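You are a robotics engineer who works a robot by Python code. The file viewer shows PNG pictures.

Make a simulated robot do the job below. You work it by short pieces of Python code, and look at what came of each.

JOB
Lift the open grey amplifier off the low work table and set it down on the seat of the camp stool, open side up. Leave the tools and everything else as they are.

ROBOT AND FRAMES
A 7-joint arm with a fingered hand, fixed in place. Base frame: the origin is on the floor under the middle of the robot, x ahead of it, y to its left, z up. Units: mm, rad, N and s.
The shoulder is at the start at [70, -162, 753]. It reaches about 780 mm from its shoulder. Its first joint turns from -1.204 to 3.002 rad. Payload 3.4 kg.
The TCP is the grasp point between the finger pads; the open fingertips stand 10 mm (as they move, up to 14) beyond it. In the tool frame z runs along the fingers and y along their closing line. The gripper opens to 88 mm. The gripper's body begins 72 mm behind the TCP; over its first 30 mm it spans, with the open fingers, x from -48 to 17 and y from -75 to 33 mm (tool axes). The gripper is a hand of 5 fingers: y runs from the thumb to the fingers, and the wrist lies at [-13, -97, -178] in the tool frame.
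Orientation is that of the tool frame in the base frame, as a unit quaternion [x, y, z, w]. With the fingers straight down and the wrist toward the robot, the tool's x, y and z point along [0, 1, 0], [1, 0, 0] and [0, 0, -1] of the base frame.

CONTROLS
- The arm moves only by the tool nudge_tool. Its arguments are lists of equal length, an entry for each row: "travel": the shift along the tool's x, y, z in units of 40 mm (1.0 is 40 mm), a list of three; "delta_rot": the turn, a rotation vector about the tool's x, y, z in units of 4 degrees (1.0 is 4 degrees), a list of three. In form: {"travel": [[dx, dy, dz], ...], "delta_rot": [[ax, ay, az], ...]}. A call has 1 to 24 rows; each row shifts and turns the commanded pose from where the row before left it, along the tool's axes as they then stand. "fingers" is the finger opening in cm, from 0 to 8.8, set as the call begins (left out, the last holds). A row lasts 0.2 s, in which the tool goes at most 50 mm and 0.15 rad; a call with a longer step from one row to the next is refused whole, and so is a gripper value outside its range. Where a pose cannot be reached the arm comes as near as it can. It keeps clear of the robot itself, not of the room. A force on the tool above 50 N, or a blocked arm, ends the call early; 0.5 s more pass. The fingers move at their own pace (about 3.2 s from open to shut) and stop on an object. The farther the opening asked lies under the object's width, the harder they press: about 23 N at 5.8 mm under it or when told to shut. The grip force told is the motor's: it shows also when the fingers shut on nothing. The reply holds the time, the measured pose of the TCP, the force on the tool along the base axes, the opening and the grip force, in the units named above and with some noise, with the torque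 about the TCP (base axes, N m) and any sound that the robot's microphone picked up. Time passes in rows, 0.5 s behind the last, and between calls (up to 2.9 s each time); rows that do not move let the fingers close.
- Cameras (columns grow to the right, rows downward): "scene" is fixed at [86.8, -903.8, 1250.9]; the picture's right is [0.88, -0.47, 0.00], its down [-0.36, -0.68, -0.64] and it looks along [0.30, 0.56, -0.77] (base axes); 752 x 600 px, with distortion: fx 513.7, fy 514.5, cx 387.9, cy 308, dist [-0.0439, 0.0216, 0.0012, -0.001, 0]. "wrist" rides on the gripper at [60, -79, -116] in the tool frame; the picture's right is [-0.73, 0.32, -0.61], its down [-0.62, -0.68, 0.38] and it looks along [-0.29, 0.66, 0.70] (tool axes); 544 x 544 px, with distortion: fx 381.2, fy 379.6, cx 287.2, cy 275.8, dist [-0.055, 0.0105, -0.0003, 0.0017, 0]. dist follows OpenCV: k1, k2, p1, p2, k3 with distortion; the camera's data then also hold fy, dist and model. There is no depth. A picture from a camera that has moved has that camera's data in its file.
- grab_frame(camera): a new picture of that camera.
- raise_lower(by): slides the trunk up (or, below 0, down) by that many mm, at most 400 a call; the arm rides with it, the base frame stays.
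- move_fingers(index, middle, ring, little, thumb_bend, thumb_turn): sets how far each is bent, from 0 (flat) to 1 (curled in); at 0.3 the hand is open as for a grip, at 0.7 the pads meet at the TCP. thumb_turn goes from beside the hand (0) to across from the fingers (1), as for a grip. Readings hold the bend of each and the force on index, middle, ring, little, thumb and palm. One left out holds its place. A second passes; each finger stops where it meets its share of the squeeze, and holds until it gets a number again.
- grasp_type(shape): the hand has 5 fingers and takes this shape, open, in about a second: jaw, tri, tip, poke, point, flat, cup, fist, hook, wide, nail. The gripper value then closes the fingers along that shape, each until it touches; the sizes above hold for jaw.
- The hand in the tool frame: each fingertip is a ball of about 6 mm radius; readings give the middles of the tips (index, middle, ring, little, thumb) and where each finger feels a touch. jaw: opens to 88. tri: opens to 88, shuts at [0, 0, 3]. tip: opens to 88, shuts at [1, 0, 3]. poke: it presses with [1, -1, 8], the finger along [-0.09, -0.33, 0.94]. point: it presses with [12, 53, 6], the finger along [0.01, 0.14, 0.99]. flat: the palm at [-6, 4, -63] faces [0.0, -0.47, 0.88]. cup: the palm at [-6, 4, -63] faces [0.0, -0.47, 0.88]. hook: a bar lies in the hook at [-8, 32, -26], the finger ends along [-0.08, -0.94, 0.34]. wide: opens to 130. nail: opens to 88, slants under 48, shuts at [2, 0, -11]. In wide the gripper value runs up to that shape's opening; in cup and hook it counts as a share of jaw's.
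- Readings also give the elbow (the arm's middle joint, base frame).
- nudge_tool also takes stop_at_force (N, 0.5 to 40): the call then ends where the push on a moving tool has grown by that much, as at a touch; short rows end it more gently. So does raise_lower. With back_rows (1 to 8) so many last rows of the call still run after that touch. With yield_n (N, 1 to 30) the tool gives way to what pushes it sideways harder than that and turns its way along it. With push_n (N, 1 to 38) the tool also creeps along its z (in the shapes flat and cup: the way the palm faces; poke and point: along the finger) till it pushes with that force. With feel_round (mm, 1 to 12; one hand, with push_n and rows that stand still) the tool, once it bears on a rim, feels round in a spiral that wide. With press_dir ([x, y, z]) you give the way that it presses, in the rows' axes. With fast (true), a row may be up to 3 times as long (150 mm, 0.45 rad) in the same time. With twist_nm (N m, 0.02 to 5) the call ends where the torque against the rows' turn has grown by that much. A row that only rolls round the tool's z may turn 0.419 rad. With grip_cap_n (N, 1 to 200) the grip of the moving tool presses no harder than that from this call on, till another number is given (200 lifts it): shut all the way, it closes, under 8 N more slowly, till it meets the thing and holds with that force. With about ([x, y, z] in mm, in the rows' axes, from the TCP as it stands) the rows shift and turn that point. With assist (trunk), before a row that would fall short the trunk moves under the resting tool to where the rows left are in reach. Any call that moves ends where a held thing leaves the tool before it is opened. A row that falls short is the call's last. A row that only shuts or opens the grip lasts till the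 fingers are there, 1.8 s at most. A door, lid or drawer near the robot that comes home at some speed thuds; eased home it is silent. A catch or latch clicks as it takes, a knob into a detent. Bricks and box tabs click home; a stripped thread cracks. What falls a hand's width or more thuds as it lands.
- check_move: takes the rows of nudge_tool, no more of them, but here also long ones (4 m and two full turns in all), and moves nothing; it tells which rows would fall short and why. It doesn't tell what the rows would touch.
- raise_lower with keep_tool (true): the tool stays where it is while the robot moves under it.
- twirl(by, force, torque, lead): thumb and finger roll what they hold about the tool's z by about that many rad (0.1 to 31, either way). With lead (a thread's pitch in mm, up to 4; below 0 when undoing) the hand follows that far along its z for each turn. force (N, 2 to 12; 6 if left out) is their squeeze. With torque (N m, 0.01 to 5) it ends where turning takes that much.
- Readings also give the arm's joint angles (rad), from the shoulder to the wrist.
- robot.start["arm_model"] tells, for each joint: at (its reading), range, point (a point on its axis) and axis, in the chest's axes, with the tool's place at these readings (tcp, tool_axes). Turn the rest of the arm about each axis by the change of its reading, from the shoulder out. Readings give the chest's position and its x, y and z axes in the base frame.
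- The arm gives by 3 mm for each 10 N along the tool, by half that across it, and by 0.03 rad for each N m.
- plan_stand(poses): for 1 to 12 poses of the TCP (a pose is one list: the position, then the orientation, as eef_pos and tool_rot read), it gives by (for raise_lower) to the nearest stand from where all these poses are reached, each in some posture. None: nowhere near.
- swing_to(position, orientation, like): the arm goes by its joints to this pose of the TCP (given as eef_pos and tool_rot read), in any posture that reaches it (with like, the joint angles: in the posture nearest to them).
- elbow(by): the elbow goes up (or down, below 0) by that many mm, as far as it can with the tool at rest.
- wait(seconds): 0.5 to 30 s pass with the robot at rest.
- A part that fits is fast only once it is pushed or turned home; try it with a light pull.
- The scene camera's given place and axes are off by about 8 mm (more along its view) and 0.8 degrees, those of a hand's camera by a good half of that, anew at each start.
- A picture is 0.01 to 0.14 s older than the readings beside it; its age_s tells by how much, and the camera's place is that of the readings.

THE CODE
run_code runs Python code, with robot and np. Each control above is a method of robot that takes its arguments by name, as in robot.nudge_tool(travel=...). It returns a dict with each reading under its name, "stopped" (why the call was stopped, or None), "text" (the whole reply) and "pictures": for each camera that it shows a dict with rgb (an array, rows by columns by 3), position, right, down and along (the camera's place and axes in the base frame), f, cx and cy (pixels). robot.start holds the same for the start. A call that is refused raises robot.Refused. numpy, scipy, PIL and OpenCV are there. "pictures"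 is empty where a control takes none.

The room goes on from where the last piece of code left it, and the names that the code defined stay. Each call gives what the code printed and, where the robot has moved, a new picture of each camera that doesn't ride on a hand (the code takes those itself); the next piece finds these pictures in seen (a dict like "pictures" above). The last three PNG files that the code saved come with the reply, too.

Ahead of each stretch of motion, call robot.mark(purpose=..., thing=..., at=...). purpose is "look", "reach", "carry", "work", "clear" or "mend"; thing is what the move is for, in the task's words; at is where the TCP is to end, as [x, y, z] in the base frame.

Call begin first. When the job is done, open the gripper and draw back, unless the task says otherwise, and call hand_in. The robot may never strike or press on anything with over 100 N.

Request:
begin()

```text
The code runs in /workdir/runs/start0.
time_s: 0.0
eef_pos: [545.2, 48.6, 718.3]
tool_rot: [0.707, 0.707, 0.001, -0.001]
force: [-0.2, 0.1, 0.0]
wrist_torque: [0.01, -0.03, 0.02]
grip_width: 87.8
finger_force: 0.1
shape: jaw
bend: [0.3, 0.3, 0.3, 0.3, 0.3, 0.97]
finger forces: [0.1, 0.1, 0.0, 0.0, 0.0, 0.0]
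fingertips: [[5.4, 49.9, 1.9], [-8.7, 50.4, 3.2], [-23.0, 50.1, 0.7], [-35.7, 47.9, -15.7], [-0.1, -50.8, 1.0]]
joint angles: [2.011, 0.237, -1.679, 1.541, -1.77, 1.41, -1.812]
elbow: [346.7, -207.8, 883.8]
trunk travel left (down, up): [-240.0, 700.0]
chest position: [0.5, -1.1, 752.8]
chest axes: [[1.0, 0.0004, -0.001], [-0.0004, 1.0, 0.0009], [0.001, -0.0009, 1.0]]
at 0 s; pictures: scene
```

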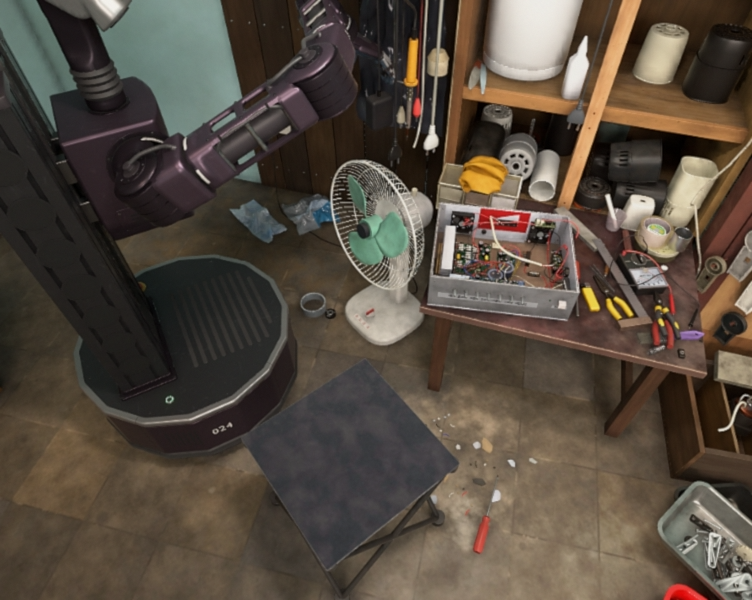

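```python
import numpy as np, cv2
from PIL import Image
print(robot.start.keys())
for k,v in robot.start.items():
    if k not in('pictures','text'): print(k,v)
p=robot.start['pictures']['scene']
print({k:v for k,v in p.items() if k!='rgb'})
w=robot.grab_frame(camera='wrist')
pw=w['pictures']['wrist']
print({k:v for k,v in pw.items() if k!='rgb'})
Image.fromarray(pw['rgb']).resize((1088,1088),Image.LANCZOS).save('w0.png')
Image.fromarray(p['rgb']).crop((400,160,720,400)).resize((1280,960),Image.LANCZOS).save('s0.png')
```

```text
dict_keys(['stopped', 'text', 'time_s', 'eef_pos', 'tool_rot', 'force', 'wrist_torque', 'grip_width', 'finger_force', 'shape', 'bend', 'finger forces', 'fingertips', 'joint angles', 'elbow', 'trunk travel left (down, up)', 'chest position', 'chest axes', 'pictures', 'arm_model'])
stopped None
time_s 0.0
eef_pos [545.2, 48.6, 718.3]
tool_rot [0.707, 0.707, 0.001, -0.001]
force [-0.2, 0.1, 0.0]
wrist_torque [0.01, -0.03, 0.02]
grip_width 87.8
finger_force 0.1
shape jaw
bend [0.3, 0.3, 0.3, 0.3, 0.3, 0.97]
finger forces [0.1, 0.1, 0.0, 0.0, 0.0, 0.0]
fingertips [[5.4, 49.9, 1.9], [-8.7, 50.4, 3.2], [-23.0, 50.1, 0.7], [-35.7, 47.9, -15.7], [-0.1, -50.8, 1.0]]
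joint angles [2.011, 0.237, -1.679, 1.541, -1.77, 1.41, -1.812]
elbow [346.7, -207.8, 883.8]
trunk travel left (down, up) [-240.0, 700.0]
chest position [0.5, -1.1, 752.8]
chest axes [[1.0, 0.0004, -0.001], [-0.0004, 1.0, 0.0009], [0.001, -0.0009, 1.0]]
arm_model {'at': [2.01062, 0.23824, -1.67866, 1.54113, -1.76976, 1.40988, -1.81165], 'range': [[-1.15192, 2.96706], [-0.40143, 2.56563], [-2.56563, 2.56563], [0.03491, 2.51327], [-2.86234, 2.86234], [-1.41372, 1.41372], [-3.00197, 3.00197]], 'point': [[69.2, -94.5, 0.2], [69.2, -161.0, 0.2], [150.7, -182.8, 38.7], [348.1, -206.2, 128.4], [396.7, -133.7, 141.4], [447.1, 36.5, 144.0], [480.3, 36.5, 100.1]], 'axis': [[0.0, -1.0, 0.0009], [0.4267, -0.0008, -0.9044], [0.8789, -0.2356, 0.4149], [-0.4012, 0.1054, 0.9099], [0.2841, 0.9587, 0.0142], [-0.7744, 0.2381, -0.5862], [0.6036, 0.0, -0.7973]], 'slides': [False, False, False, False, False, False, False], 'tcp': [544.4, 49.1, -33.7], 'tool_axes': [[-0.0004, 1.0, -0.0003], [1.0, 0.0004, 0.0022], [0.0022, -0.0003, -1.0]]}
{'position': array([  86.8, -903.8, 1250.9]), 'right': array([ 0.8802, -0.4746,  0.    ]), 'down': array([-0.365 , -0.6769, -0.6392]), 'along': array([ 0.3034,  0.5626, -0.769 ]), 'f': 513.7, 'cx': 387.9, 'cy': 308.0, 'fy': 514.5, 'dist': array([-0.0439,  0.0216,  0.0012, -0.001 ,  0.    ]), 'model': 'radial', 'age_s': 0.05}
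{'position': array([467.7, 108.5, 835.3]), 'right': array([ 0.323 , -0.7268,  0.6061]), 'down': array([-0.6801, -0.6236, -0.3855]), 'along': array([ 0.6582, -0.2877, -0.6958]), 'f': 381.2, 'cx': 287.2, 'cy': 275.8, 'fy': 379.6, 'dist': array([-0.055 ,  0.0105, -0.0003,  0.0017,  0.    ]), 'model': 'radial', 'age_s': 0.034}
at 1 s; pictures: w0.png, s0.png
```

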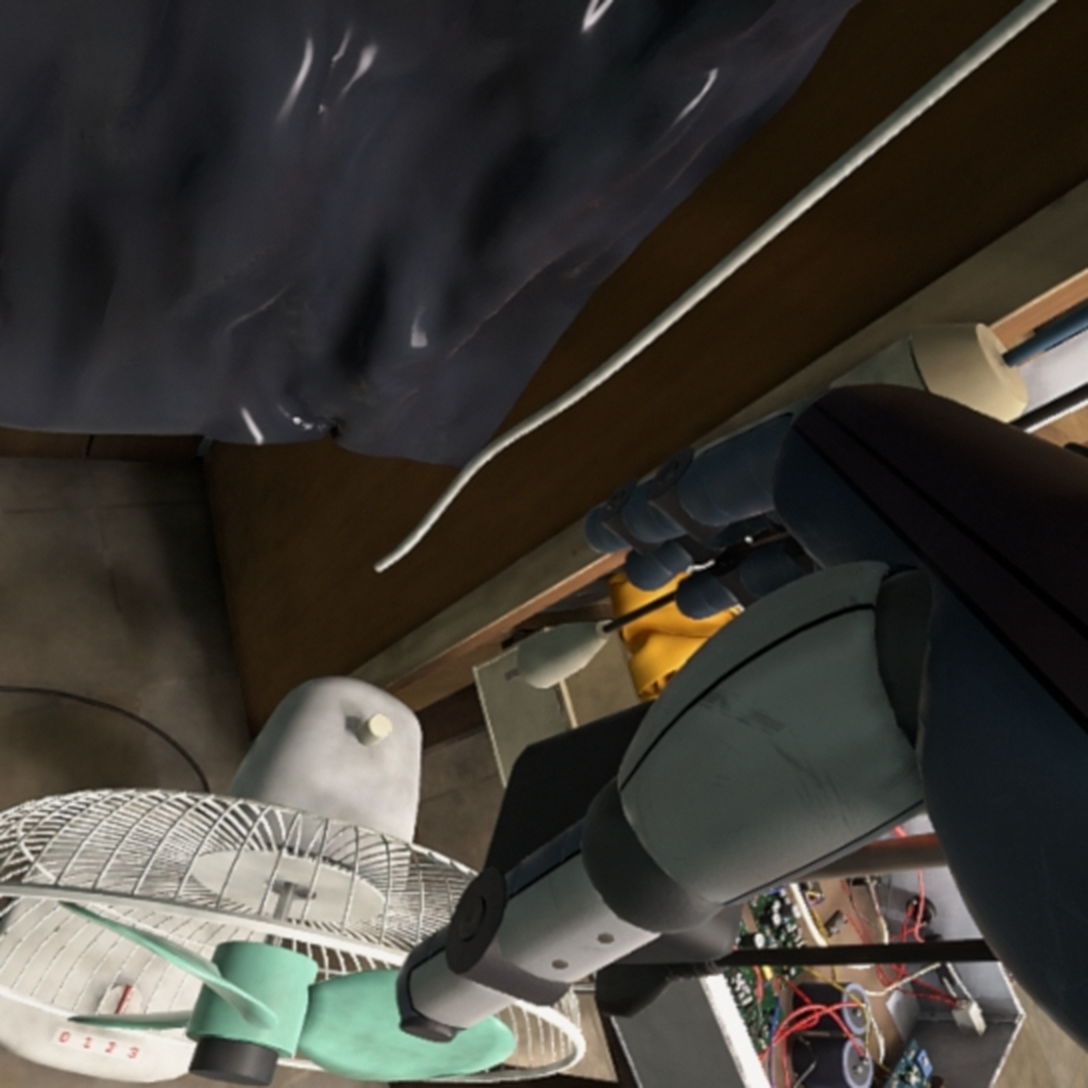

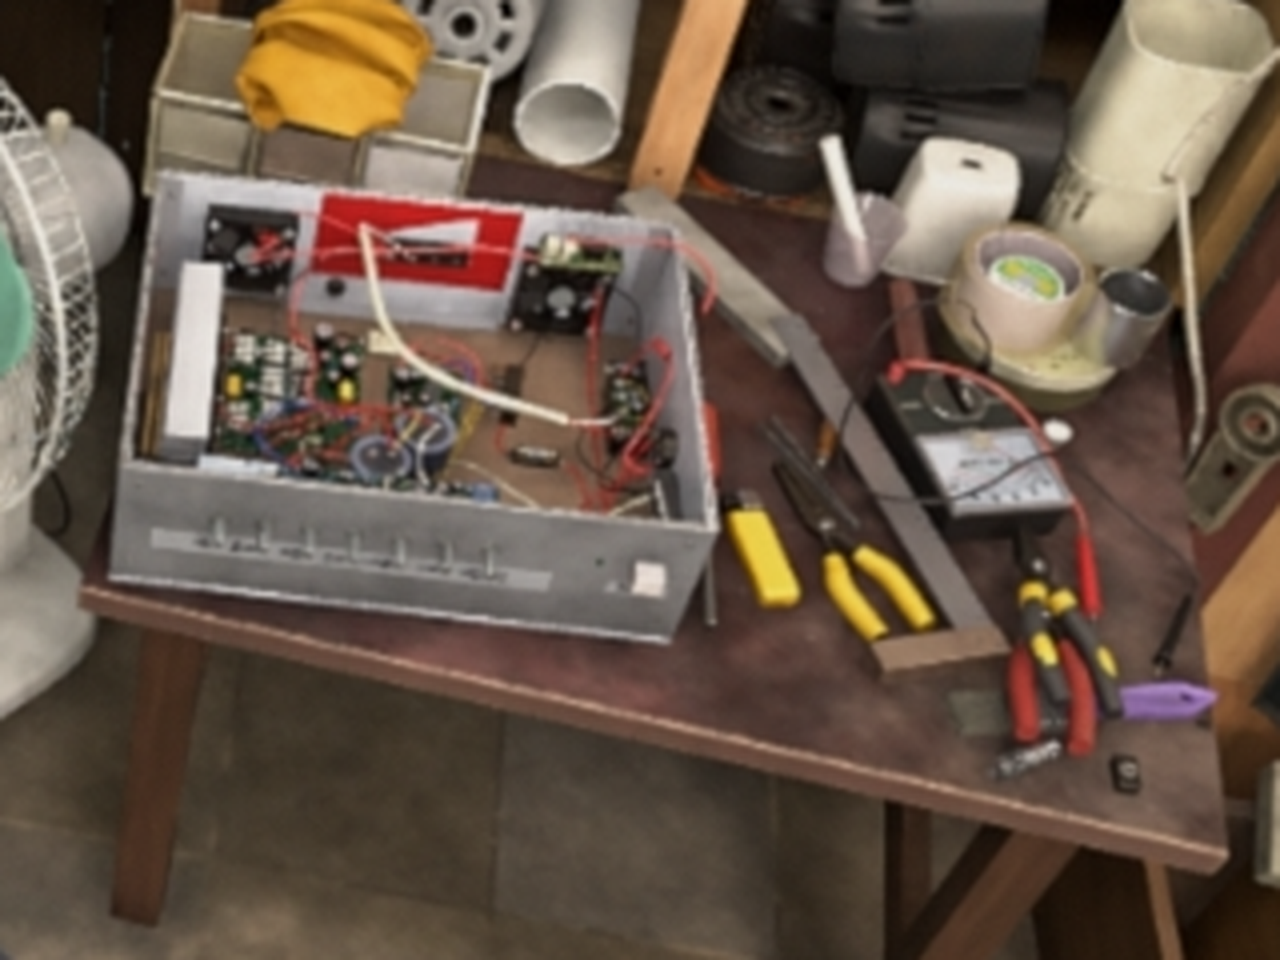

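```python
from scipy.spatial.transform import Rotation as Rot
from scipy.optimize import least_squares
np.set_printoptions(precision=3,suppress=True,linewidth=160)
def K(p): return np.array([[p['f'],0,p['cx']],[0,p['fy'],p['cy']],[0,0,1]])
def Rc(p): return np.array([p['right'],p['down'],p['along']])
def ray(p,uv):
    n=cv2.undistortPoints(np.array([[uv]],float),K(p),np.array(p['dist'])).ravel()
    d=Rc(p).T@np.array([n[0],n[1],1]); return d/np.linalg.norm(d)
def atz(p,uv,z):
    d=ray(p,uv); o=np.array(p['position']); return o+d*(z-o[2])/d[2]
def proj(p,P):
    P=np.atleast_2d(np.array(P,float)); c=(P-p['position'])@Rc(p).T
    return cv2.projectPoints(c,np.zeros(3),np.zeros(3),K(p),np.array(p['dist']))[0].reshape(-1,2)
def tri(obs):
    A=np.zeros((3,3));b=np.zeros(3)
    for p,uv in obs:
        d=ray(p,uv);M=np.eye(3)-np.outer(d,d);A+=M;b+=M@p['position']
    X=np.linalg.solve(A,b)
    return X,[proj(p,X)[0]-uv for p,uv in obs]
ims=[robot.grab_frame(camera='scene')['pictures']['scene'] for i in range(8)]
S0=dict(ims[0]); S0['rgb']=np.mean([i['rgb'] for i in ims],0).astype(np.uint8)
W0=pw
def crop(p,box,s,name,grid=10,pts=None,lines=None,gamma=1):
    im=p['rgb'] if isinstance(p,dict) else p
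    if gamma!=1: im=(255*(im/255.)**gamma).astype(np.uint8)
    x0,y0,x1,y1=box
    a=cv2.resize(im[y0:y1,x0:x1],None,fx=s,fy=s,interpolation=cv2.INTER_CUBIC)
    a=np.ascontiguousarray(a)
    f=lambda u,v:(int(round((u-x0+.5)*s-.5)),int(round((v-y0+.5)*s-.5)))
    if grid:
        for x in range((x0//grid+1)*grid,x1,grid):
            X=f(x,0)[0]; cv2.line(a,(X,0),(X,8),(255,255,0),1); cv2.putText(a,str(x),(X-12,20),0,.35,(255,255,0),1)
        for y in range((y0//grid+1)*grid,y1,grid):
            Y=f(0,y)[1]; cv2.line(a,(0,Y),(8,Y),(255,255,0),1); cv2.putText(a,str(y),(10,Y+4),0,.35,(255,255,0),1)
    if pts is not None:
        for u,v in pts: cv2.circle(a,f(u,v),3,(0,255,255),1)
    if lines is not None:
        for l in lines:
            for i in range(len(l)-1): cv2.line(a,f(*l[i]),f(*l[i+1]),(0,255,255),1)
    Image.fromarray(a).save(name)
crop(S0,(415,190,595,330),8,'a.png')
crop(S0,(230,340,480,600),4,'b.png',grid=20)
crop(W0,(280,380,544,544),5,'c.png',grid=20)
for uv in [(434,390),(611,434),(440,520),(343,596),(277,503)]: print(uv,atz(S0,uv,0))
```

```text
(434, 390) [ 552.543 -312.156    0.   ]
(611, 434) [ 895.952 -651.405   -0.   ]
(440, 520) [ 379.713 -621.342    0.   ]
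(343, 596) [ 108.486 -658.457    0.   ]
(277, 503) [  53.712 -400.306    0.   ]
at 1 s; pictures: a.png, b.png, c.png
```

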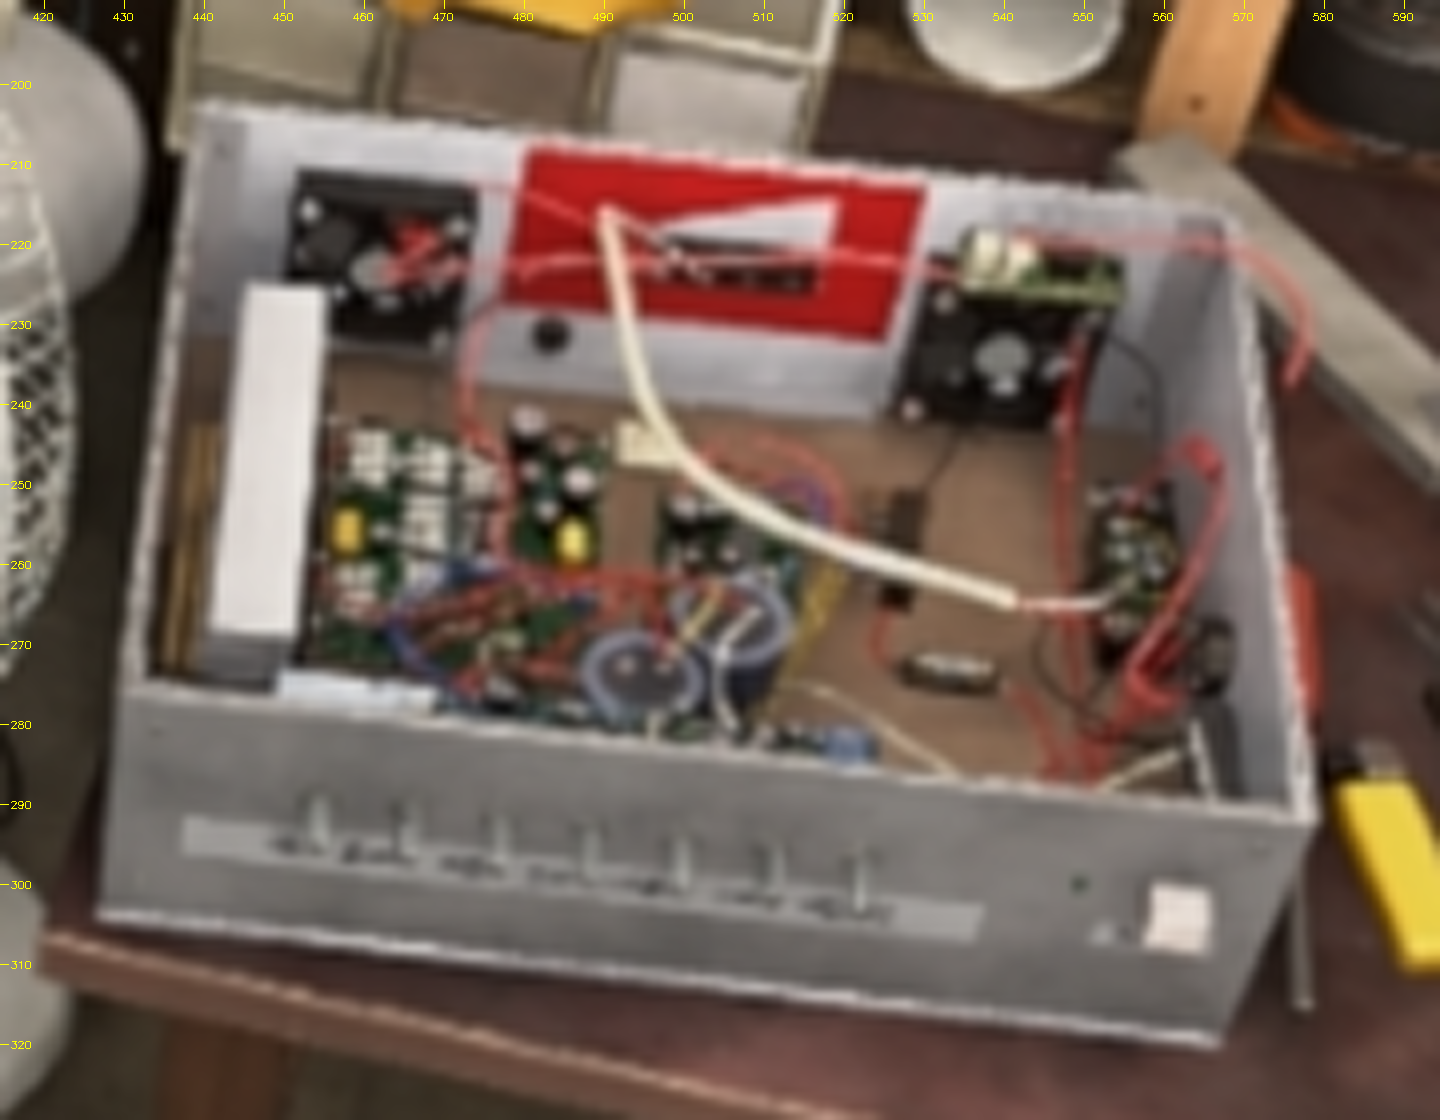

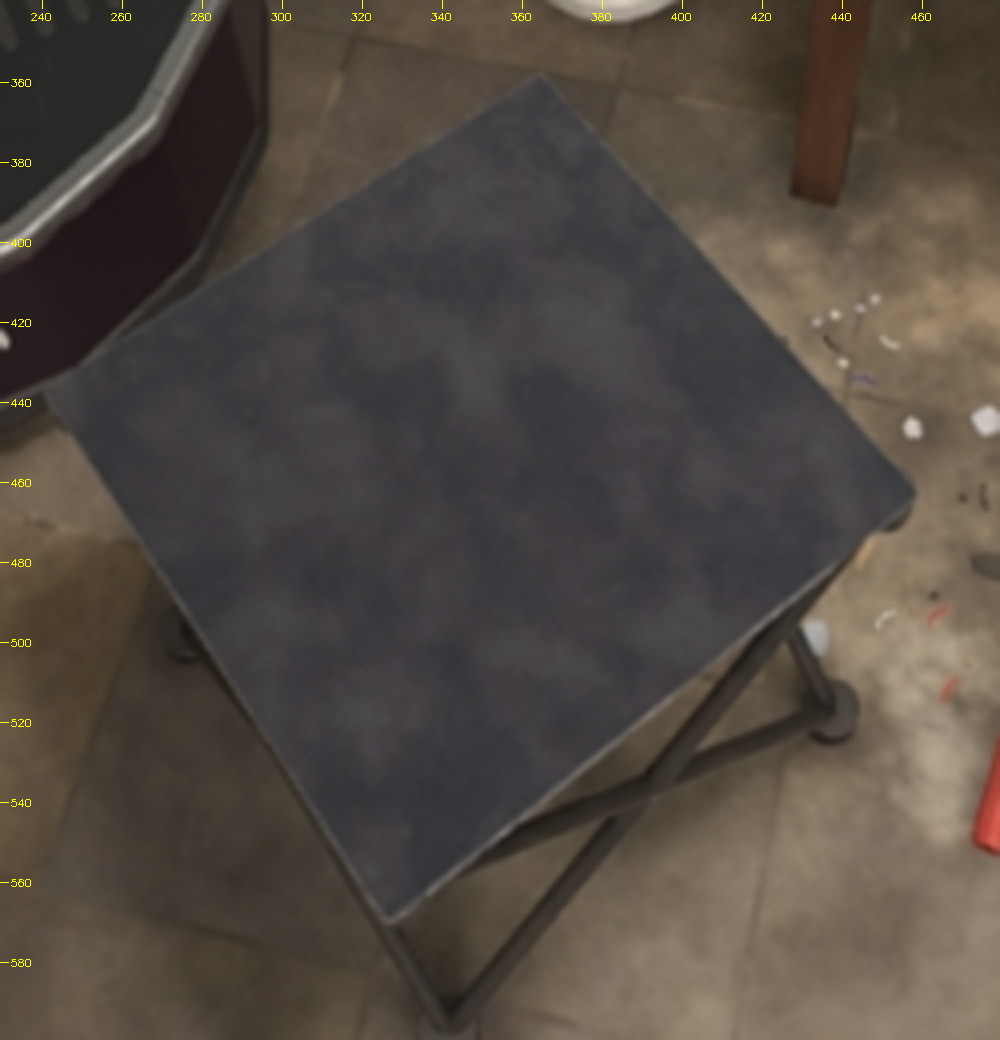

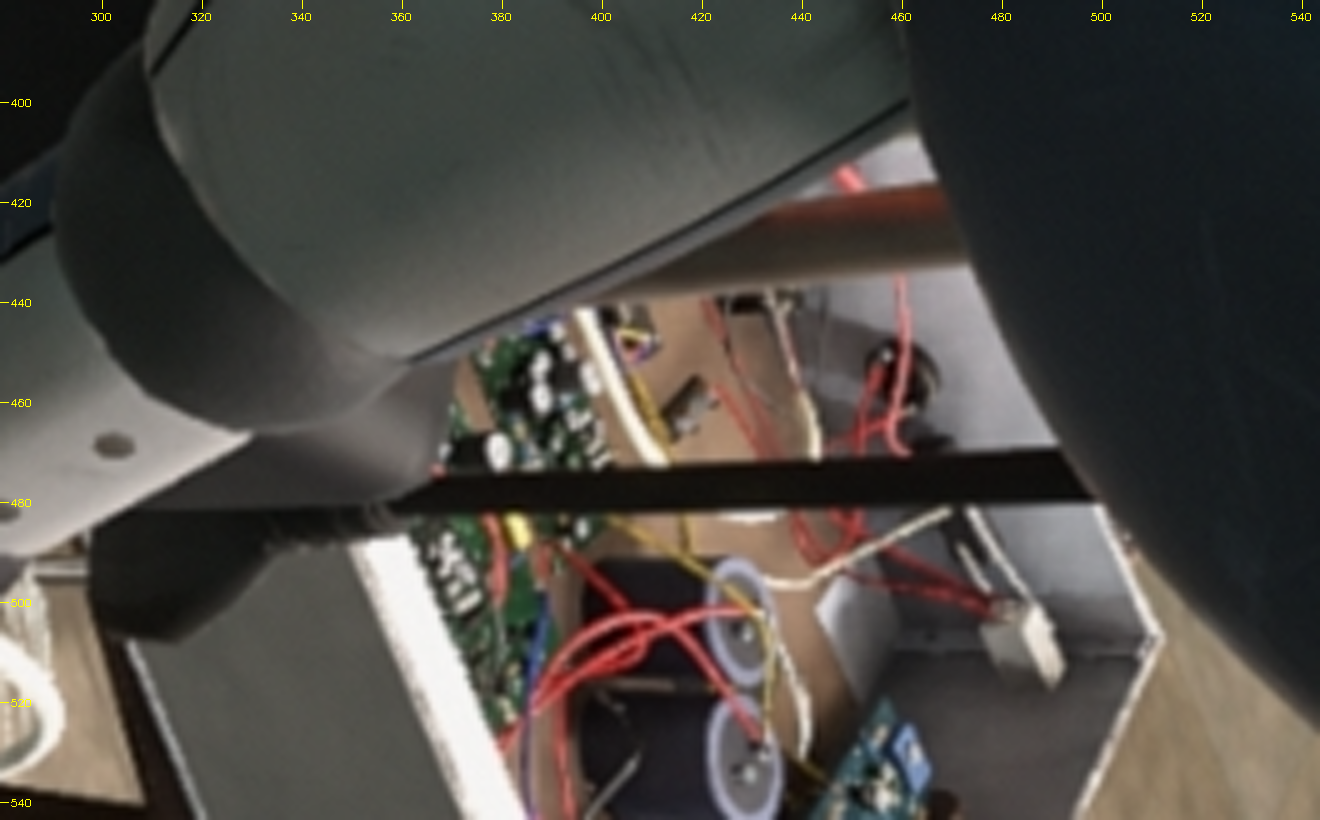

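```python
print(tri([(S0,(578.7,292)),(W0,(512,507.5))]))
print(tri([(S0,(494.5,274)),(W0,(428.5,532))]))
print(tri([(S0,(506,267)),(W0,(427,504))]))
top=[(430,275.5),(578.7,292),(569,214.5),(439,202)]
for z in (420,440,460,480,500):
    P=np.array([atz(S0,u,z) for u in top]); print(z,P.round(0).tolist(),np.linalg.norm(P-np.roll(P,-1,0),axis=1))
st=[(241,437),(365,357.5),(459,462),(327,569.5)]
for z in (300,330,360,400):
    P=np.array([atz(S0,u,z) for u in st]); print(z,P.round(0).tolist(),np.linalg.norm(P-np.roll(P,-1,0),axis=1),P.mean(0))
for uv in [(437,517),(341,598),(277,498)]: print(atz(S0,uv,10))
```

```text
(array([ 705.328, -511.06 ,  524.418]), [array([-1.953,  1.689]), array([ 1.932, -2.533])])
(array([ 618.809, -369.786,  486.656]), [array([-1.742,  1.193]), array([ 1.918, -2.826])])
(array([ 651.831, -364.227,  485.223]), [array([-1.987,  1.474]), array([ 2.25 , -3.109])])
420 [[541.0, -258.0, 420.0], [801.0, -453.0, 420.0], [958.0, -243.0, 420.0], [696.0, -49.0, 420.0]] [325.054 261.246 326.19  259.499]
440 [[531.0, -273.0, 440.0], [784.0, -464.0, 440.0], [937.0, -259.0, 440.0], [681.0, -70.0, 440.0]] [317.23  254.958 318.339 253.253]
460 [[520.0, -289.0, 460.0], [767.0, -475.0, 460.0], [916.0, -275.0, 460.0], [666.0, -90.0, 460.0]] [309.406 248.669 310.487 247.007]
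480 [[509.0, -304.0, 480.0], [750.0, -485.0, 480.0], [895.0, -291.0, 480.0], [652.0, -111.0, 480.0]] [301.582 242.381 302.636 240.76 ]
500 [[498.0, -320.0, 500.0], [733.0, -496.0, 500.0], [874.0, -307.0, 500.0], [637.0, -131.0, 500.0]] [293.758 236.093 294.784 234.514]
300 [[45.0, -363.0, 300.0], [349.0, -310.0, 300.0], [400.0, -614.0, 300.0], [97.0, -668.0, 300.0]] [309.105 307.859 307.852 308.706] [ 222.464 -488.681  300.   ]
330 [[46.0, -380.0, 330.0], [341.0, -329.0, 330.0], [390.0, -623.0, 330.0], [96.0, -675.0, 330.0]] [299.353 298.147 298.14  298.966] [ 218.184 -501.777  330.   ]
360 [[47.0, -397.0, 360.0], [333.0, -347.0, 360.0], [380.0, -632.0, 360.0], [96.0, -683.0, 360.0]] [289.601 288.434 288.427 289.227] [ 213.903 -514.874  360.   ]
400 [[49.0, -420.0, 400.0], [321.0, -372.0, 400.0], [367.0, -644.0, 400.0], [96.0, -693.0, 400.0]] [276.599 275.484 275.477 276.241] [ 208.197 -532.336  400.   ]
[ 374.799 -614.338   10.   ]
[ 102.864 -661.886   10.   ]
[  58.259 -392.999   10.   ]
at 1 s; pictures: none, as the robot has not moved
```

```python
crop(S0,(290,0,490,200),6,'a.png',gamma=0.55)
crop(S0,(315,150,445,350),6,'b.png',gamma=0.9)
crop(W0,(0,0,544,544),2,'c.png',grid=40,gamma=0.6)
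print('black plug',tri([(S0,(396,153)),(W0,(315,494))]))
print('white plug',tri([(S0,(431,141)),(W0,(275,328))]))
print('fan knob',tri([(S0,(414.5,189)),(W0,(189,363))]))
print('fan hub',tri([(S0,(364,231)),(W0,(116,537))]))
print('beige',tri([(S0,(438,60)),(W0,(478,190))]))
```

```text
black plug (array([547.032, -71.192, 617.859]), [array([-3.503,  2.109]), array([  8.301, -10.609])])
white plug (array([670.839, -14.707, 574.325]), [array([-3.863,  3.627]), array([ 8.932, -9.72 ])])
fan knob (array([648.832,   4.596, 438.221]), [array([-1.707,  1.029]), array([ 3.38 , -3.321])])
fan hub (array([481.994, -31.662, 396.678]), [array([-2.854,  0.568]), array([ 6.423, -6.507])])
beige (array([689.012,  -7.883, 766.939]), [array([ 0.088, -0.252]), array([-0.56 ,  0.609])])
at 1 s; pictures: a.png, b.png, c.png
```

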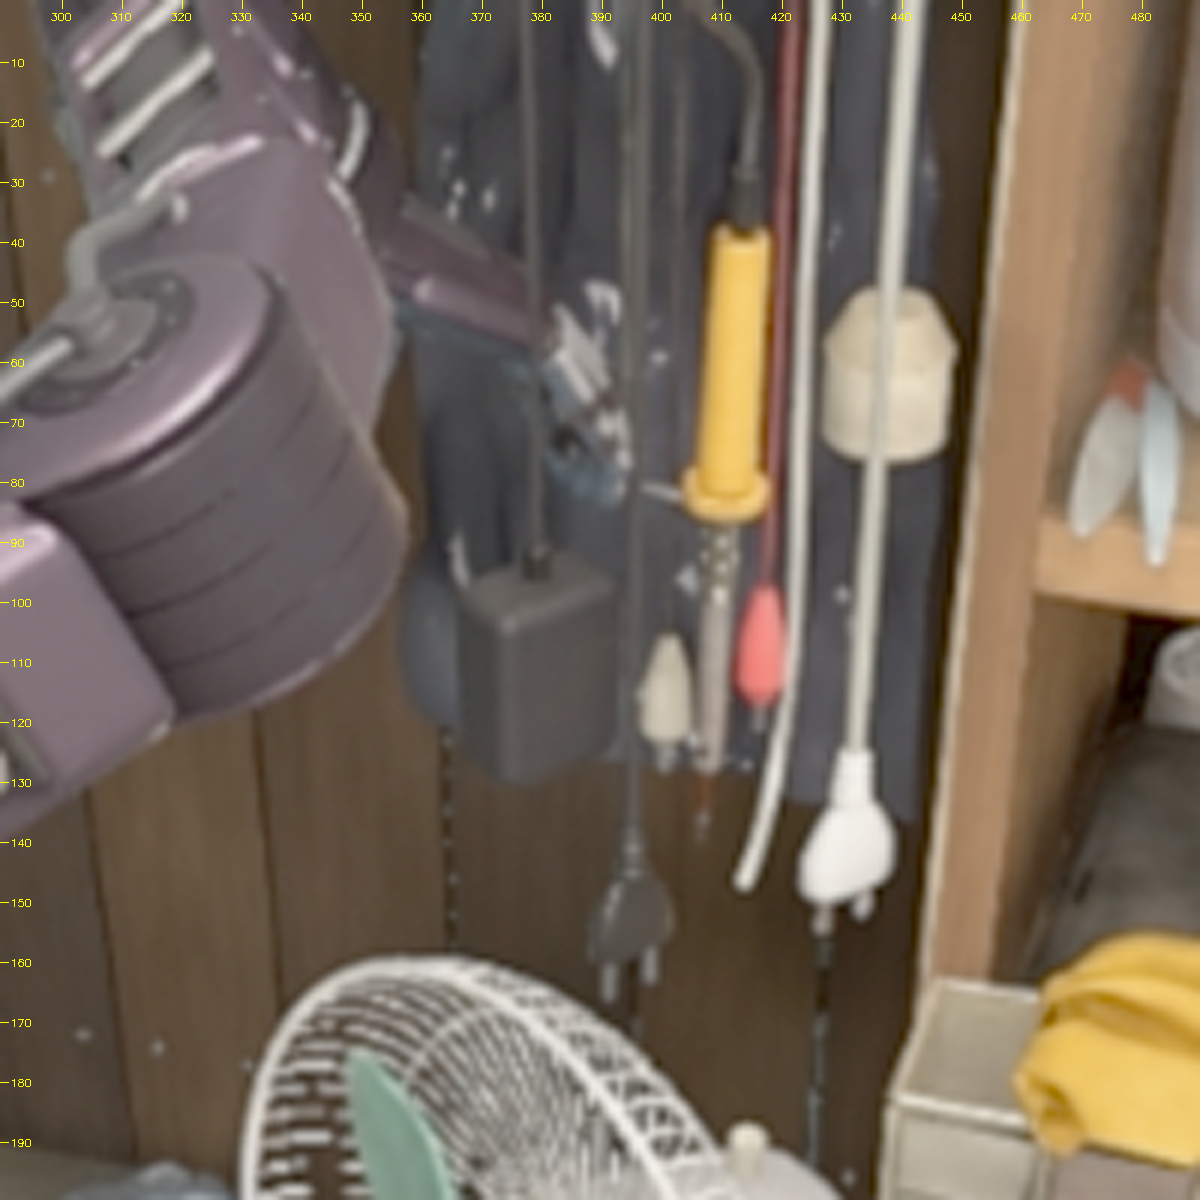

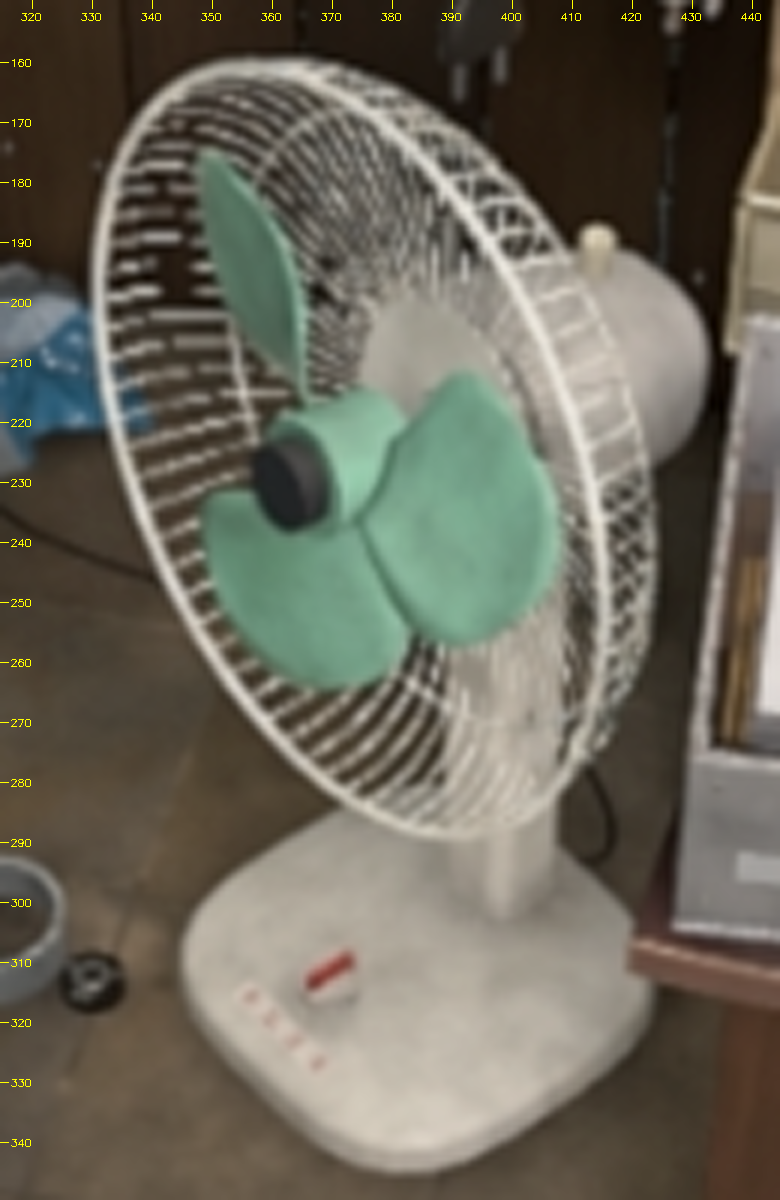

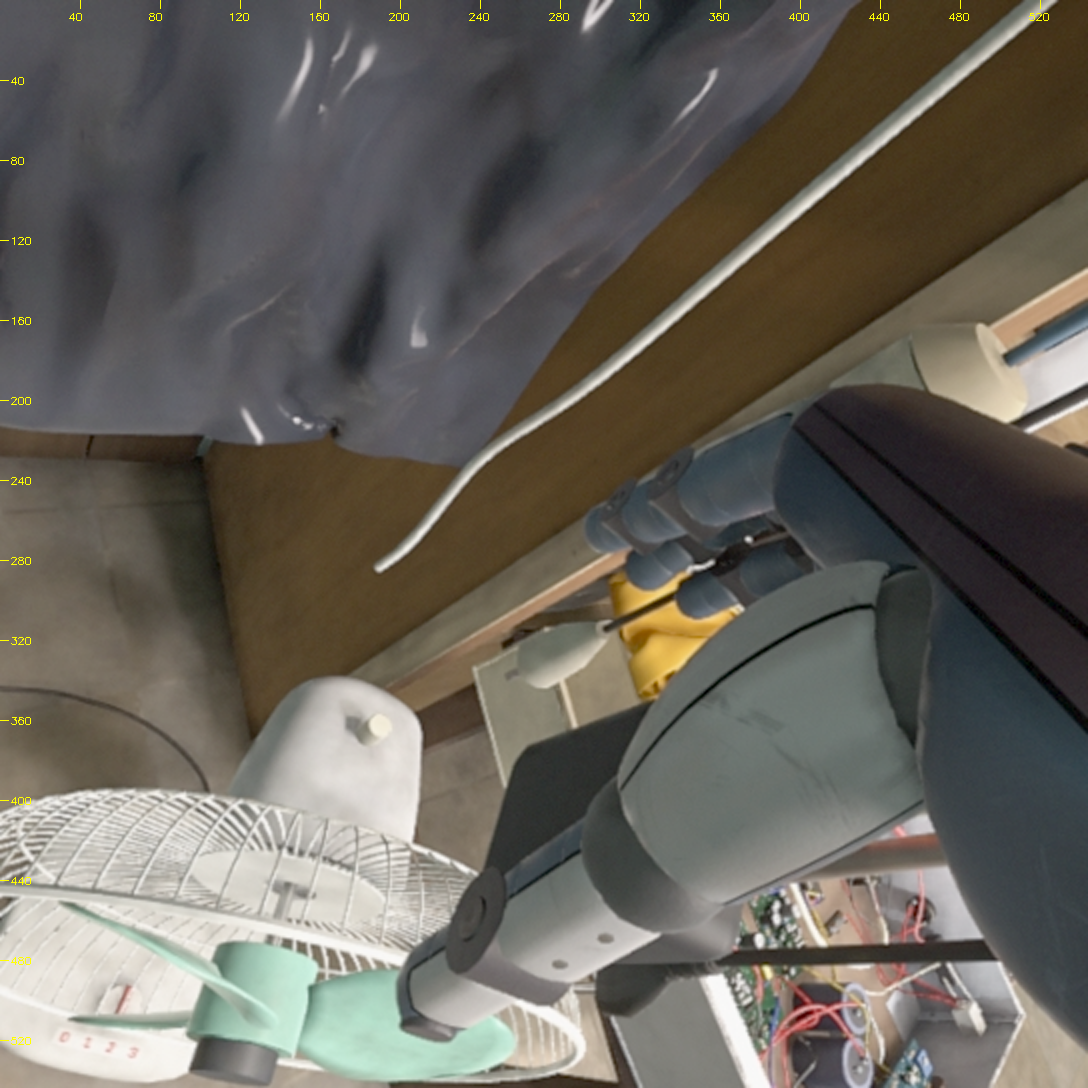

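```python
print('small plug',tri([(S0,(400.5,116)),(W0,(277,327))]))
print('white cord end',tri([(S0,(413.5,147)),(W0,(189,285))]))
print('adapter',tri([(S0,(379,112)),(W0,(305,415))]))
for uv in [(413,60),(417,108),(431,141),(379,112)]:
    print(uv,[atz(S0,uv,z).round(0) for z in (620,680,740,800,860)])
AM=robot.start['arm_model']
q0=np.array(AM['at']);rng=np.array(AM['range']);PT=np.array(AM['point']);AX=np.array(AM['axis']);AX/=np.linalg.norm(AX,axis=1)[:,None]
def fk(q,chz=752.8):
    R=np.eye(3);t=np.zeros(3);pts=[]
    for i in range(7):
        pts.append(R@PT[i]+t)
        Ri=Rot.from_rotvec(AX[i]*(q[i]-q0[i])).as_matrix()
        t=t+R@(PT[i]-Ri@PT[i]);R=R@Ri
    c=np.array([0.5,-1.1,chz])
    return R@np.array(AM['tcp'])+t+c,R@np.array(AM['tool_axes']).T,np.array(pts)+c
def ik(P,Rt,qs,chz=752.8,w=0.3):
    def f(q):
        p,R,_=fk(q,chz)
        return np.r_[p-P,300*Rot.from_matrix(R@Rt.T).as_rotvec(),w*(q-qs)]
    r=least_squares(f,np.clip(qs,rng[:,0]+1e-3,rng[:,1]-1e-3),bounds=(rng[:,0],rng[:,1]))
    return r.x,np.linalg.norm(r.fun[:6])
print(fk(q0))
def Rtool(yaw,tilt,roll=0):
    # yaw of tool y from +x (deg); tilt>0: fingers point forward (towards +y tool), hand leaning back
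    R0=np.array([[0,1,0],[1,0,0],[0,0,-1.]]).T
    return Rot.from_euler('z',yaw,degrees=True).as_matrix()@R0@Rot.from_euler('y',roll,degrees=True).as_matrix()@Rot.from_euler('x',-tilt,degrees=True).as_matrix()
print(Rtool(0,20))
# box fit
def boxpts(x):
    a=np.array([x[0],x[1],0]);u=np.array([np.cos(x[2]),np.sin(x[2]),0]);v=np.array([-u[1],u[0],0]);Z=np.array([0,0,1.])
    return [a+Z*524,a+u*x[3]+Z*524,a+u*x[3]+v*x[4]+Z*524,a+v*x[4]+Z*524,a+Z*(524-x[5]),a+u*x[3]+Z*(524-x[5])]
r=least_squares(lambda x:(proj(S0,boxpts(x))-np.array(top+[(426.5,304),(567,320.3)])).ravel(),[485,-339,-.64,285,228,95]);print(r.x,r.fun)
```

```text
small plug (array([613.075,  18.444, 643.026]), [array([-1.304,  1.298]), array([ 4.054, -4.558])])
white cord end (array([679.079,  65.37 , 516.712]), [array([-1.332,  1.111]), array([ 3.175, -3.179])])
adapter (array([551.416,   1.155, 679.339]), [array([-0.791,  0.631]), array([ 2.777, -3.33 ])])
(413, 60) [array([811., 295., 620.]), array([742., 181., 680.]), array([673.,  67., 740.]), array([604., -47., 800.]), array([ 535., -161.,  860.])]
(417, 108) [array([691.,  70., 620.]), array([634., -22., 680.]), array([ 576., -115.,  740.]), array([ 519., -208.,  800.]), array([ 461., -300.,  860.])]
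(431, 141) [array([646., -66., 620.]), array([ 593., -146.,  680.]), array([ 540., -226.,  740.]), array([ 487., -305.,  800.]), array([ 434., -385.,  860.])]
(379, 112) [array([603.,  97., 620.]), array([554.,   2., 680.]), array([505., -93., 740.]), array([ 456., -189.,  800.]), array([ 406., -284.,  860.])]
(array([544.9,  48. , 719.1]), array([[-0.   ,  1.   ,  0.002],
       [ 1.   ,  0.   , -0.   ],
       [-0.   ,  0.002, -1.   ]]), array([[  69.7,  -95.6,  753. ],
       [  69.7, -162.1,  753. ],
       [ 151.2, -183.9,  791.5],
       [ 348.6, -207.3,  881.2],
       [ 397.2, -134.8,  894.2],
       [ 447.6,   35.4,  896.8],
       [ 480.8,   35.4,  852.9]]))
[[ 0.     0.94   0.342]
 [ 1.     0.     0.   ]
 [ 0.     0.342 -0.94 ]]
[ 483.434 -338.5     -0.641  285.482  227.982   85.938] [-0.508  0.142  0.091 -0.072  0.159  0.111  0.096 -0.125  0.423  0.204 -0.218 -0.262]
at 1 s; pictures: none, as the robot has not moved
```

```python
BX=r.x.copy()
R_start=Rot.from_quat(w['tool_rot']).as_matrix()
camR_t=Rc(W0)@R_start; camP_t=R_start.T@(W0['position']-np.array(w['eef_pos']))
print(camR_t,camP_t)
def wcam(P,Rt):
    p=dict(W0);p['position']=np.array(P)+Rt@camP_t;M=camR_t@Rt.T;p['right'],p['down'],p['along']=M;return p
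tiles=[]
for P,yaw,tilt in [((450,-270,640),-37,0),((470,-280,620),-50,0),((480,-300,640),-60,-10),((440,-240,600),-37,10)]:
    Rt=Rtool(yaw,tilt);c=wcam(P,Rt);B=proj(c,boxpts(BX));im=W0['rgb'].copy()
    for i,j in [(0,1),(1,2),(2,3),(3,0),(0,4),(1,5),(4,5)]: cv2.line(im,tuple(B[i].astype(int)),tuple(B[j].astype(int)),(0,255,255) if (i,j)!=(3,0) else (255,0,0),2)
    for X in proj(c,[[619,-370,486],[652,-364,486]]): cv2.circle(im,tuple(X.astype(int)),8,(255,0,255),2)
    tiles.append(im);q,e=ik(np.array(P),Rt,q0);print(q,e,fk(q)[2][3])
Image.fromarray(np.vstack([np.hstack(tiles[:2]),np.hstack(tiles[2:])])).save('a.png')
```

```text
Traceback (most recent call last):
  File "code6", line 3, in <module>
    R_start=Rot.from_quat(w['tool_rot']).as_matrix()
                          ~^^^^^^^^^^^^
KeyError: 'tool_rot'
at 1 s; pictures: none, as the robot has not moved
```

```python
R_start=Rot.from_quat(robot.start['tool_rot']).as_matrix()
camR_t=Rc(W0)@R_start; camP_t=R_start.T@(W0['position']-np.array(robot.start['eef_pos']))
print(camR_t,camP_t)
def wcam(P,Rt):
    p=dict(W0);p['position']=np.array(P)+Rt@camP_t;M=camR_t@Rt.T;p['right'],p['down'],p['along']=M;return p
tiles=[]
for P,yaw,tilt in [((450,-270,640),-37,0),((470,-280,620),-50,0),((480,-300,640),-60,-10),((440,-240,600),-37,10)]:
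    Rt=Rtool(yaw,tilt);c=wcam(P,Rt);B=proj(c,boxpts(BX));im=W0['rgb'].copy()
    for i,j in [(0,1),(1,2),(2,3),(3,0),(0,4),(1,5),(4,5)]: cv2.line(im,tuple(map(int,B[i])),tuple(map(int,B[j])),(0,255,255) if (i,j)!=(3,0) else (255,0,0),2)
    for X in proj(c,[[619,-370,486],[652,-364,486]]): cv2.circle(im,tuple(map(int,X)),8,(255,0,255),2)
    tiles.append(im);q,e=ik(np.array(P),Rt,q0);print(q,e,fk(q)[2][3])
Image.fromarray(np.vstack([np.hstack(tiles[:2]),np.hstack(tiles[2:])])).save('a.png')
def bp(u,v,z):
    U=np.array([np.cos(BX[2]),np.sin(BX[2]),0]);V=np.array([-U[1],U[0],0]);return np.array([BX[0],BX[1],z])+U*u+V*v
def pose(P,Rt): return list(map(float,P))+list(map(float,Rot.from_matrix(Rt).as_quat()))
yb=np.degrees(BX[2])
for name,P,Rt in [('front thumb out t0',bp(135,0,470),Rtool(yb+90,0)),('front thumb out t25',bp(135,0,470),Rtool(yb+90,25)),('front thumb out t25 roll+',bp(135,0,470),Rtool(yb+90,25,20)),('front thumb out t25 roll-',bp(135,0,470),Rtool(yb+90,25,-20)),
  ('front thumb in t-25',bp(135,0,470),Rtool(yb-90,-25)),('front thumb in t0',bp(135,0,470),Rtool(yb-90,0)),('front thumb in t-40',bp(135,0,470),Rtool(yb-90,-40)),
  ('left t25',bp(0,114,470),Rtool(yb,25)),('left t0',bp(0,114,470),Rtool(yb,0)),('caps',bp(137,67,465),Rtool(yb,0))]:
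    o=robot.plan_stand(poses=[pose(P,Rt)]);print(name,o['text'])
```

```text
[[-0.725  0.323 -0.608]
 [-0.625 -0.68   0.384]
 [-0.29   0.658  0.695]] [  60.231  -77.5   -116.83 ]
[ 2.42   1.042 -2.353  2.218 -1.912  1.414 -1.387] 0.0009412592382472917 [ 199.224 -418.525  870.213]
[ 2.359  0.915 -2.421  2.101 -1.886  1.414 -1.171] 0.0008932895950960168 [ 228.167 -395.369  882.395]
[ 2.394  0.909 -2.425  1.873 -1.623  1.414 -1.297] 0.0007104054229032593 [ 224.544 -394.169  888.783]
[ 2.371  0.827 -2.532  2.406 -2.186  1.414 -0.926] 0.0013340737460328755 [ 240.341 -378.352  895.78 ]
front thumb out t0 by: None
front thumb out t25 by: None
front thumb out t25 roll+ by: None
front thumb out t25 roll- by: None
front thumb in t-25 by: None
front thumb in t0 by: None
front thumb in t-40 by: None
left t25 by: 0.0
left t0 by: 0.0
caps by: -100.0
at 1 s; pictures: scene, a.png
```

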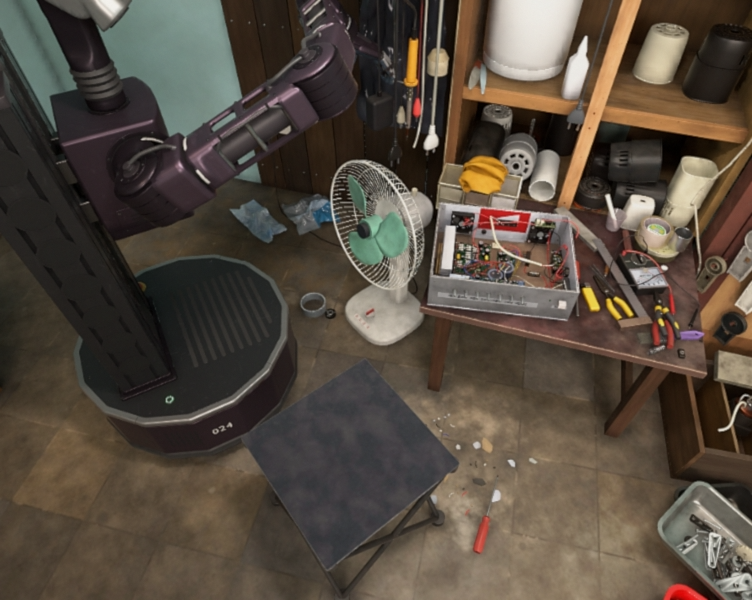

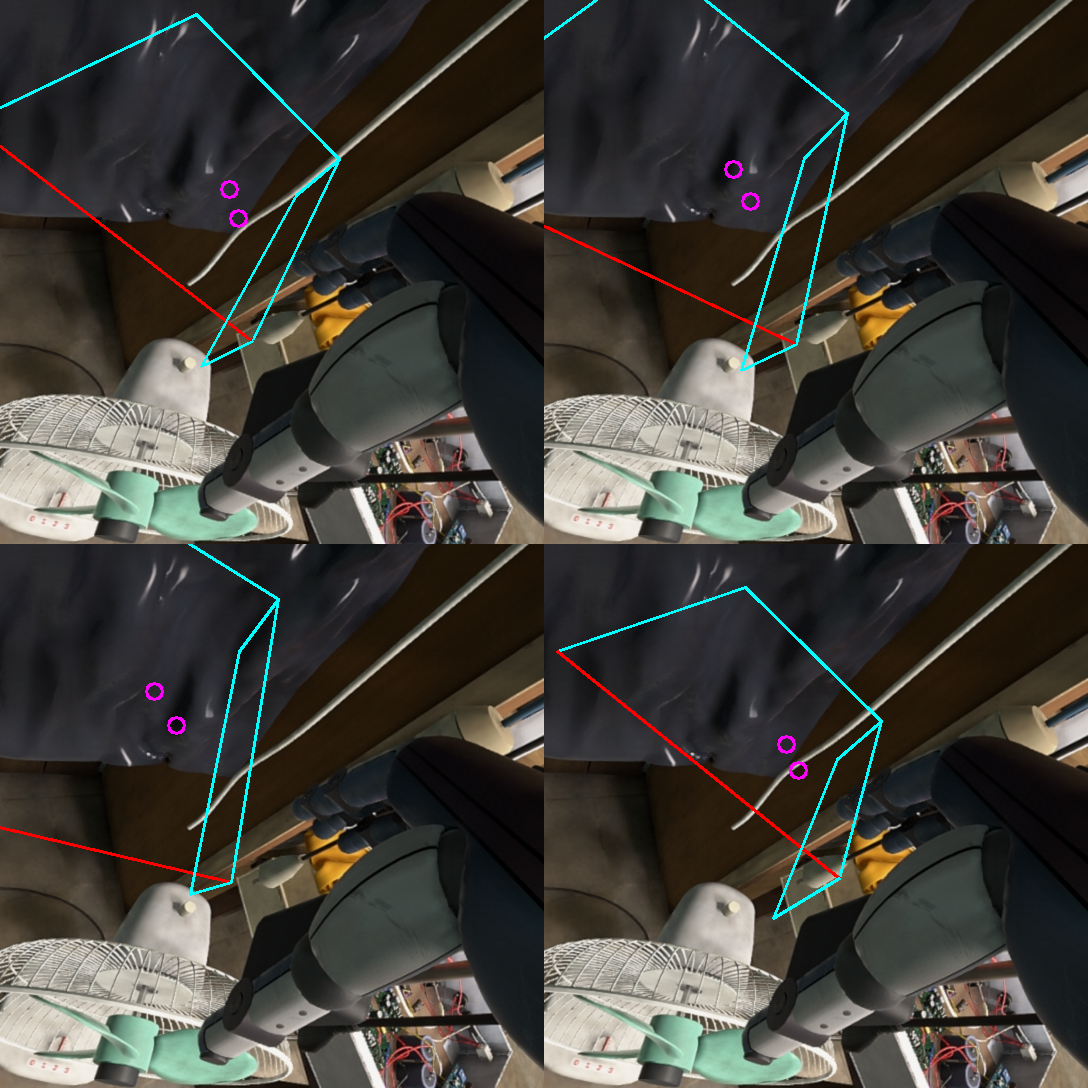

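```python
from scipy.spatial.transform import Slerp
from scipy.interpolate import CubicSpline, PchipInterpolator
def vline(obs):
    A=[];b=[]
    for p,uv in obs:
        d=ray(p,uv);n=np.array([-d[1],d[0]]);n/=np.linalg.norm(n);A.append(n);b.append(n@p['position'][:2])
    return np.linalg.lstsq(np.array(A),np.array(b),rcond=None)[0]
print('adapter cord',vline([(S0,(379,85)),(W0,(460,425))]))
print('black cord',vline([(S0,(395,130)),(W0,(420,477))]))
print('bag',tri([(S0,(410,127)),(W0,(160,212))]))
def rows(P0,R0,poses):
    T=[];D=[];P=np.array(P0,float);R=R0
    for P1,R1 in poses:
        T.append((R.T@(np.array(P1)-P)/40).tolist());D.append((np.degrees(Rot.from_matrix(R.T@R1).as_rotvec())/4).tolist());P=np.array(P1,float);R=R1
    return dict(travel=T,delta_rot=D)
def ease(n,a=0.25):
    t=(np.arange(n)+.5)/n;v=np.minimum(1,np.minimum(t,1-t)/a+0.08);return np.cumsum(v)/v.sum()
def path(way,n,a=0.25):
    Ps=np.array([x[0] for x in way],float);Rs=Rot.from_matrix([x[1] for x in way])
    d=np.linalg.norm(np.diff(Ps,axis=0),axis=1)+1e-3;s=np.r_[0,np.cumsum(d)];s/=s[-1]
    cs=PchipInterpolator(s,Ps);sl=Slerp(s,Rs)
    return [(cs(t),sl(min(t,1)).as_matrix()) for t in ease(n,a)]
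cur=robot.start
def PR(o=None):
    o=o or cur;return np.array(o['eef_pos']),Rot.from_quat(o['tool_rot']).as_matrix()
P,R=PR()
way=[(P,R),((490,62,718),Rtool(0,4)),((420,20,712),Rtool(-8,8)),((405,-100,680),Rtool(-22,10)),((465,-225,615),Rtool(yb,10))]
ps=path(way,16);rw=rows(P,R,ps)
print(np.array([p[0] for p in ps]).round(0));print(np.linalg.norm(rw['travel'],axis=1)*40)
print(robot.check_move(**rw)['text'])
q=q0
for p_,R_ in ps:
    q,e=ik(p_,R_,q);pts=fk(q)[2];print(q,round(e,1),pts[3].round(0),pts[5].round(0))
SC=np.array([217,-503,0])
for yaw in (-80,10):
  for tilt in (0,15,30):
    U=np.array([np.cos(np.radians(yaw)),np.sin(np.radians(yaw)),0])
    print(yaw,tilt,robot.plan_stand(poses=[pose(bp(0,114,470),Rtool(yb,tilt)),pose(SC-142*U+[0,0,367],Rtool(yaw,tilt))])['text'])
```

```text
adapter cord [544.805 -17.243]
black cord [551.188 -73.636]
bag (array([709.894, 131.326, 532.037]), [array([-0.122,  0.132]), array([ 0.403, -0.385])])
[[ 538.   52.  718.]
 [ 523.   57.  718.]
 [ 501.   62.  718.]
 [ 470.   58.  717.]
 [ 437.   40.  715.]
 [ 419.   17.  712.]
 [ 413.  -10.  706.]
 [ 408.  -44.  697.]
 [ 406.  -79.  687.]
 [ 405. -109.  677.]
 [ 411. -138.  665.]
 [ 422. -165.  651.]
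 [ 437. -191.  637.]
 [ 451. -209.  626.]
 [ 460. -220.  618.]
 [ 465. -225.  615.]]
[ 7.646 15.971 22.791 30.914 37.99  29.002 29.025 35.151 36.169 32.437 31.303 32.611 32.744 25.163 16.632  7.58 ]
every row is in reach
fingertips at the last pose, as now bent (base frame): [[507.0, -250.0, 623.0], [500.0, -262.0, 622.0], [491.0, -273.0, 625.0], [479.0, -281.0, 640.0], [426.0, -196.0, 606.0]]
[ 2.016  0.236 -1.679  1.571 -1.775  1.414 -1.778] 0.0 [ 348. -207.  883.] [440.  39. 895.]
[ 2.046  0.235 -1.697  1.642 -1.775  1.414 -1.705] 0.0 [ 344. -206.  891.] [422.  45. 893.]
[ 2.095  0.237 -1.722  1.75  -1.776  1.414 -1.599] 0.0 [ 337. -207.  903.] [394.  49. 890.]
[ 2.184  0.239 -1.772  1.893 -1.752  1.414 -1.435] 0.0 [ 324. -208.  925.] [358.  50. 886.]
[ 2.292  0.26  -1.828  2.06  -1.715  1.414 -1.257] 0.0 [ 304. -215.  950.] [320.  38. 881.]
[ 2.365  0.289 -1.877  2.178 -1.7    1.414 -1.135] 0.0 [ 289. -224.  964.] [298.  23. 874.]
[ 2.409  0.334 -1.933  2.258 -1.698  1.414 -1.063] 0.0 [ 278. -238.  970.] [291.   3. 867.]
[ 2.445  0.399 -2.003  2.344 -1.719  1.414 -1.002] 0.0 [ 268. -258.  972.] [286. -22. 858.]
[ 2.474  0.467 -2.088  2.418 -1.76   1.414 -0.951] 0.0 [ 258. -279.  970.] [283. -49. 846.]
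[ 2.494  0.526 -2.176  2.467 -1.809  1.414 -0.913] 0.0 [ 251. -297.  966.] [284. -72. 835.]
[ 2.492  0.587 -2.263  2.482 -1.872  1.414 -0.905] 0.0 [ 247. -315.  957.] [292. -93. 823.]
[ 2.47   0.649 -2.344  2.464 -1.947  1.414 -0.915] 0.0 [ 246. -332.  943.] [ 306. -114.  810.]
[ 2.436  0.699 -2.412  2.417 -2.019  1.405 -0.935] 0.0 [ 247. -346.  929.] [ 324. -134.  796.]
[ 2.405  0.728 -2.455  2.365 -2.066  1.39  -0.952] 0.0 [ 249. -354.  918.] [ 340. -147.  784.]
[ 2.382  0.741 -2.478  2.324 -2.093  1.377 -0.962] 0.0 [ 251. -358.  912.] [ 351. -156.  777.]
[ 2.371  0.746 -2.487  2.304 -2.103  1.37  -0.966] 0.0 [ 252. -359.  909.] [ 356. -160.  773.]
-80 0 by: 100.0
-80 15 by: 100.0
-80 30 by: 100.0
10 0 by: 0.0
10 15 by: -100.0
10 30 by: -200.0
at 1 s; pictures: scene
```

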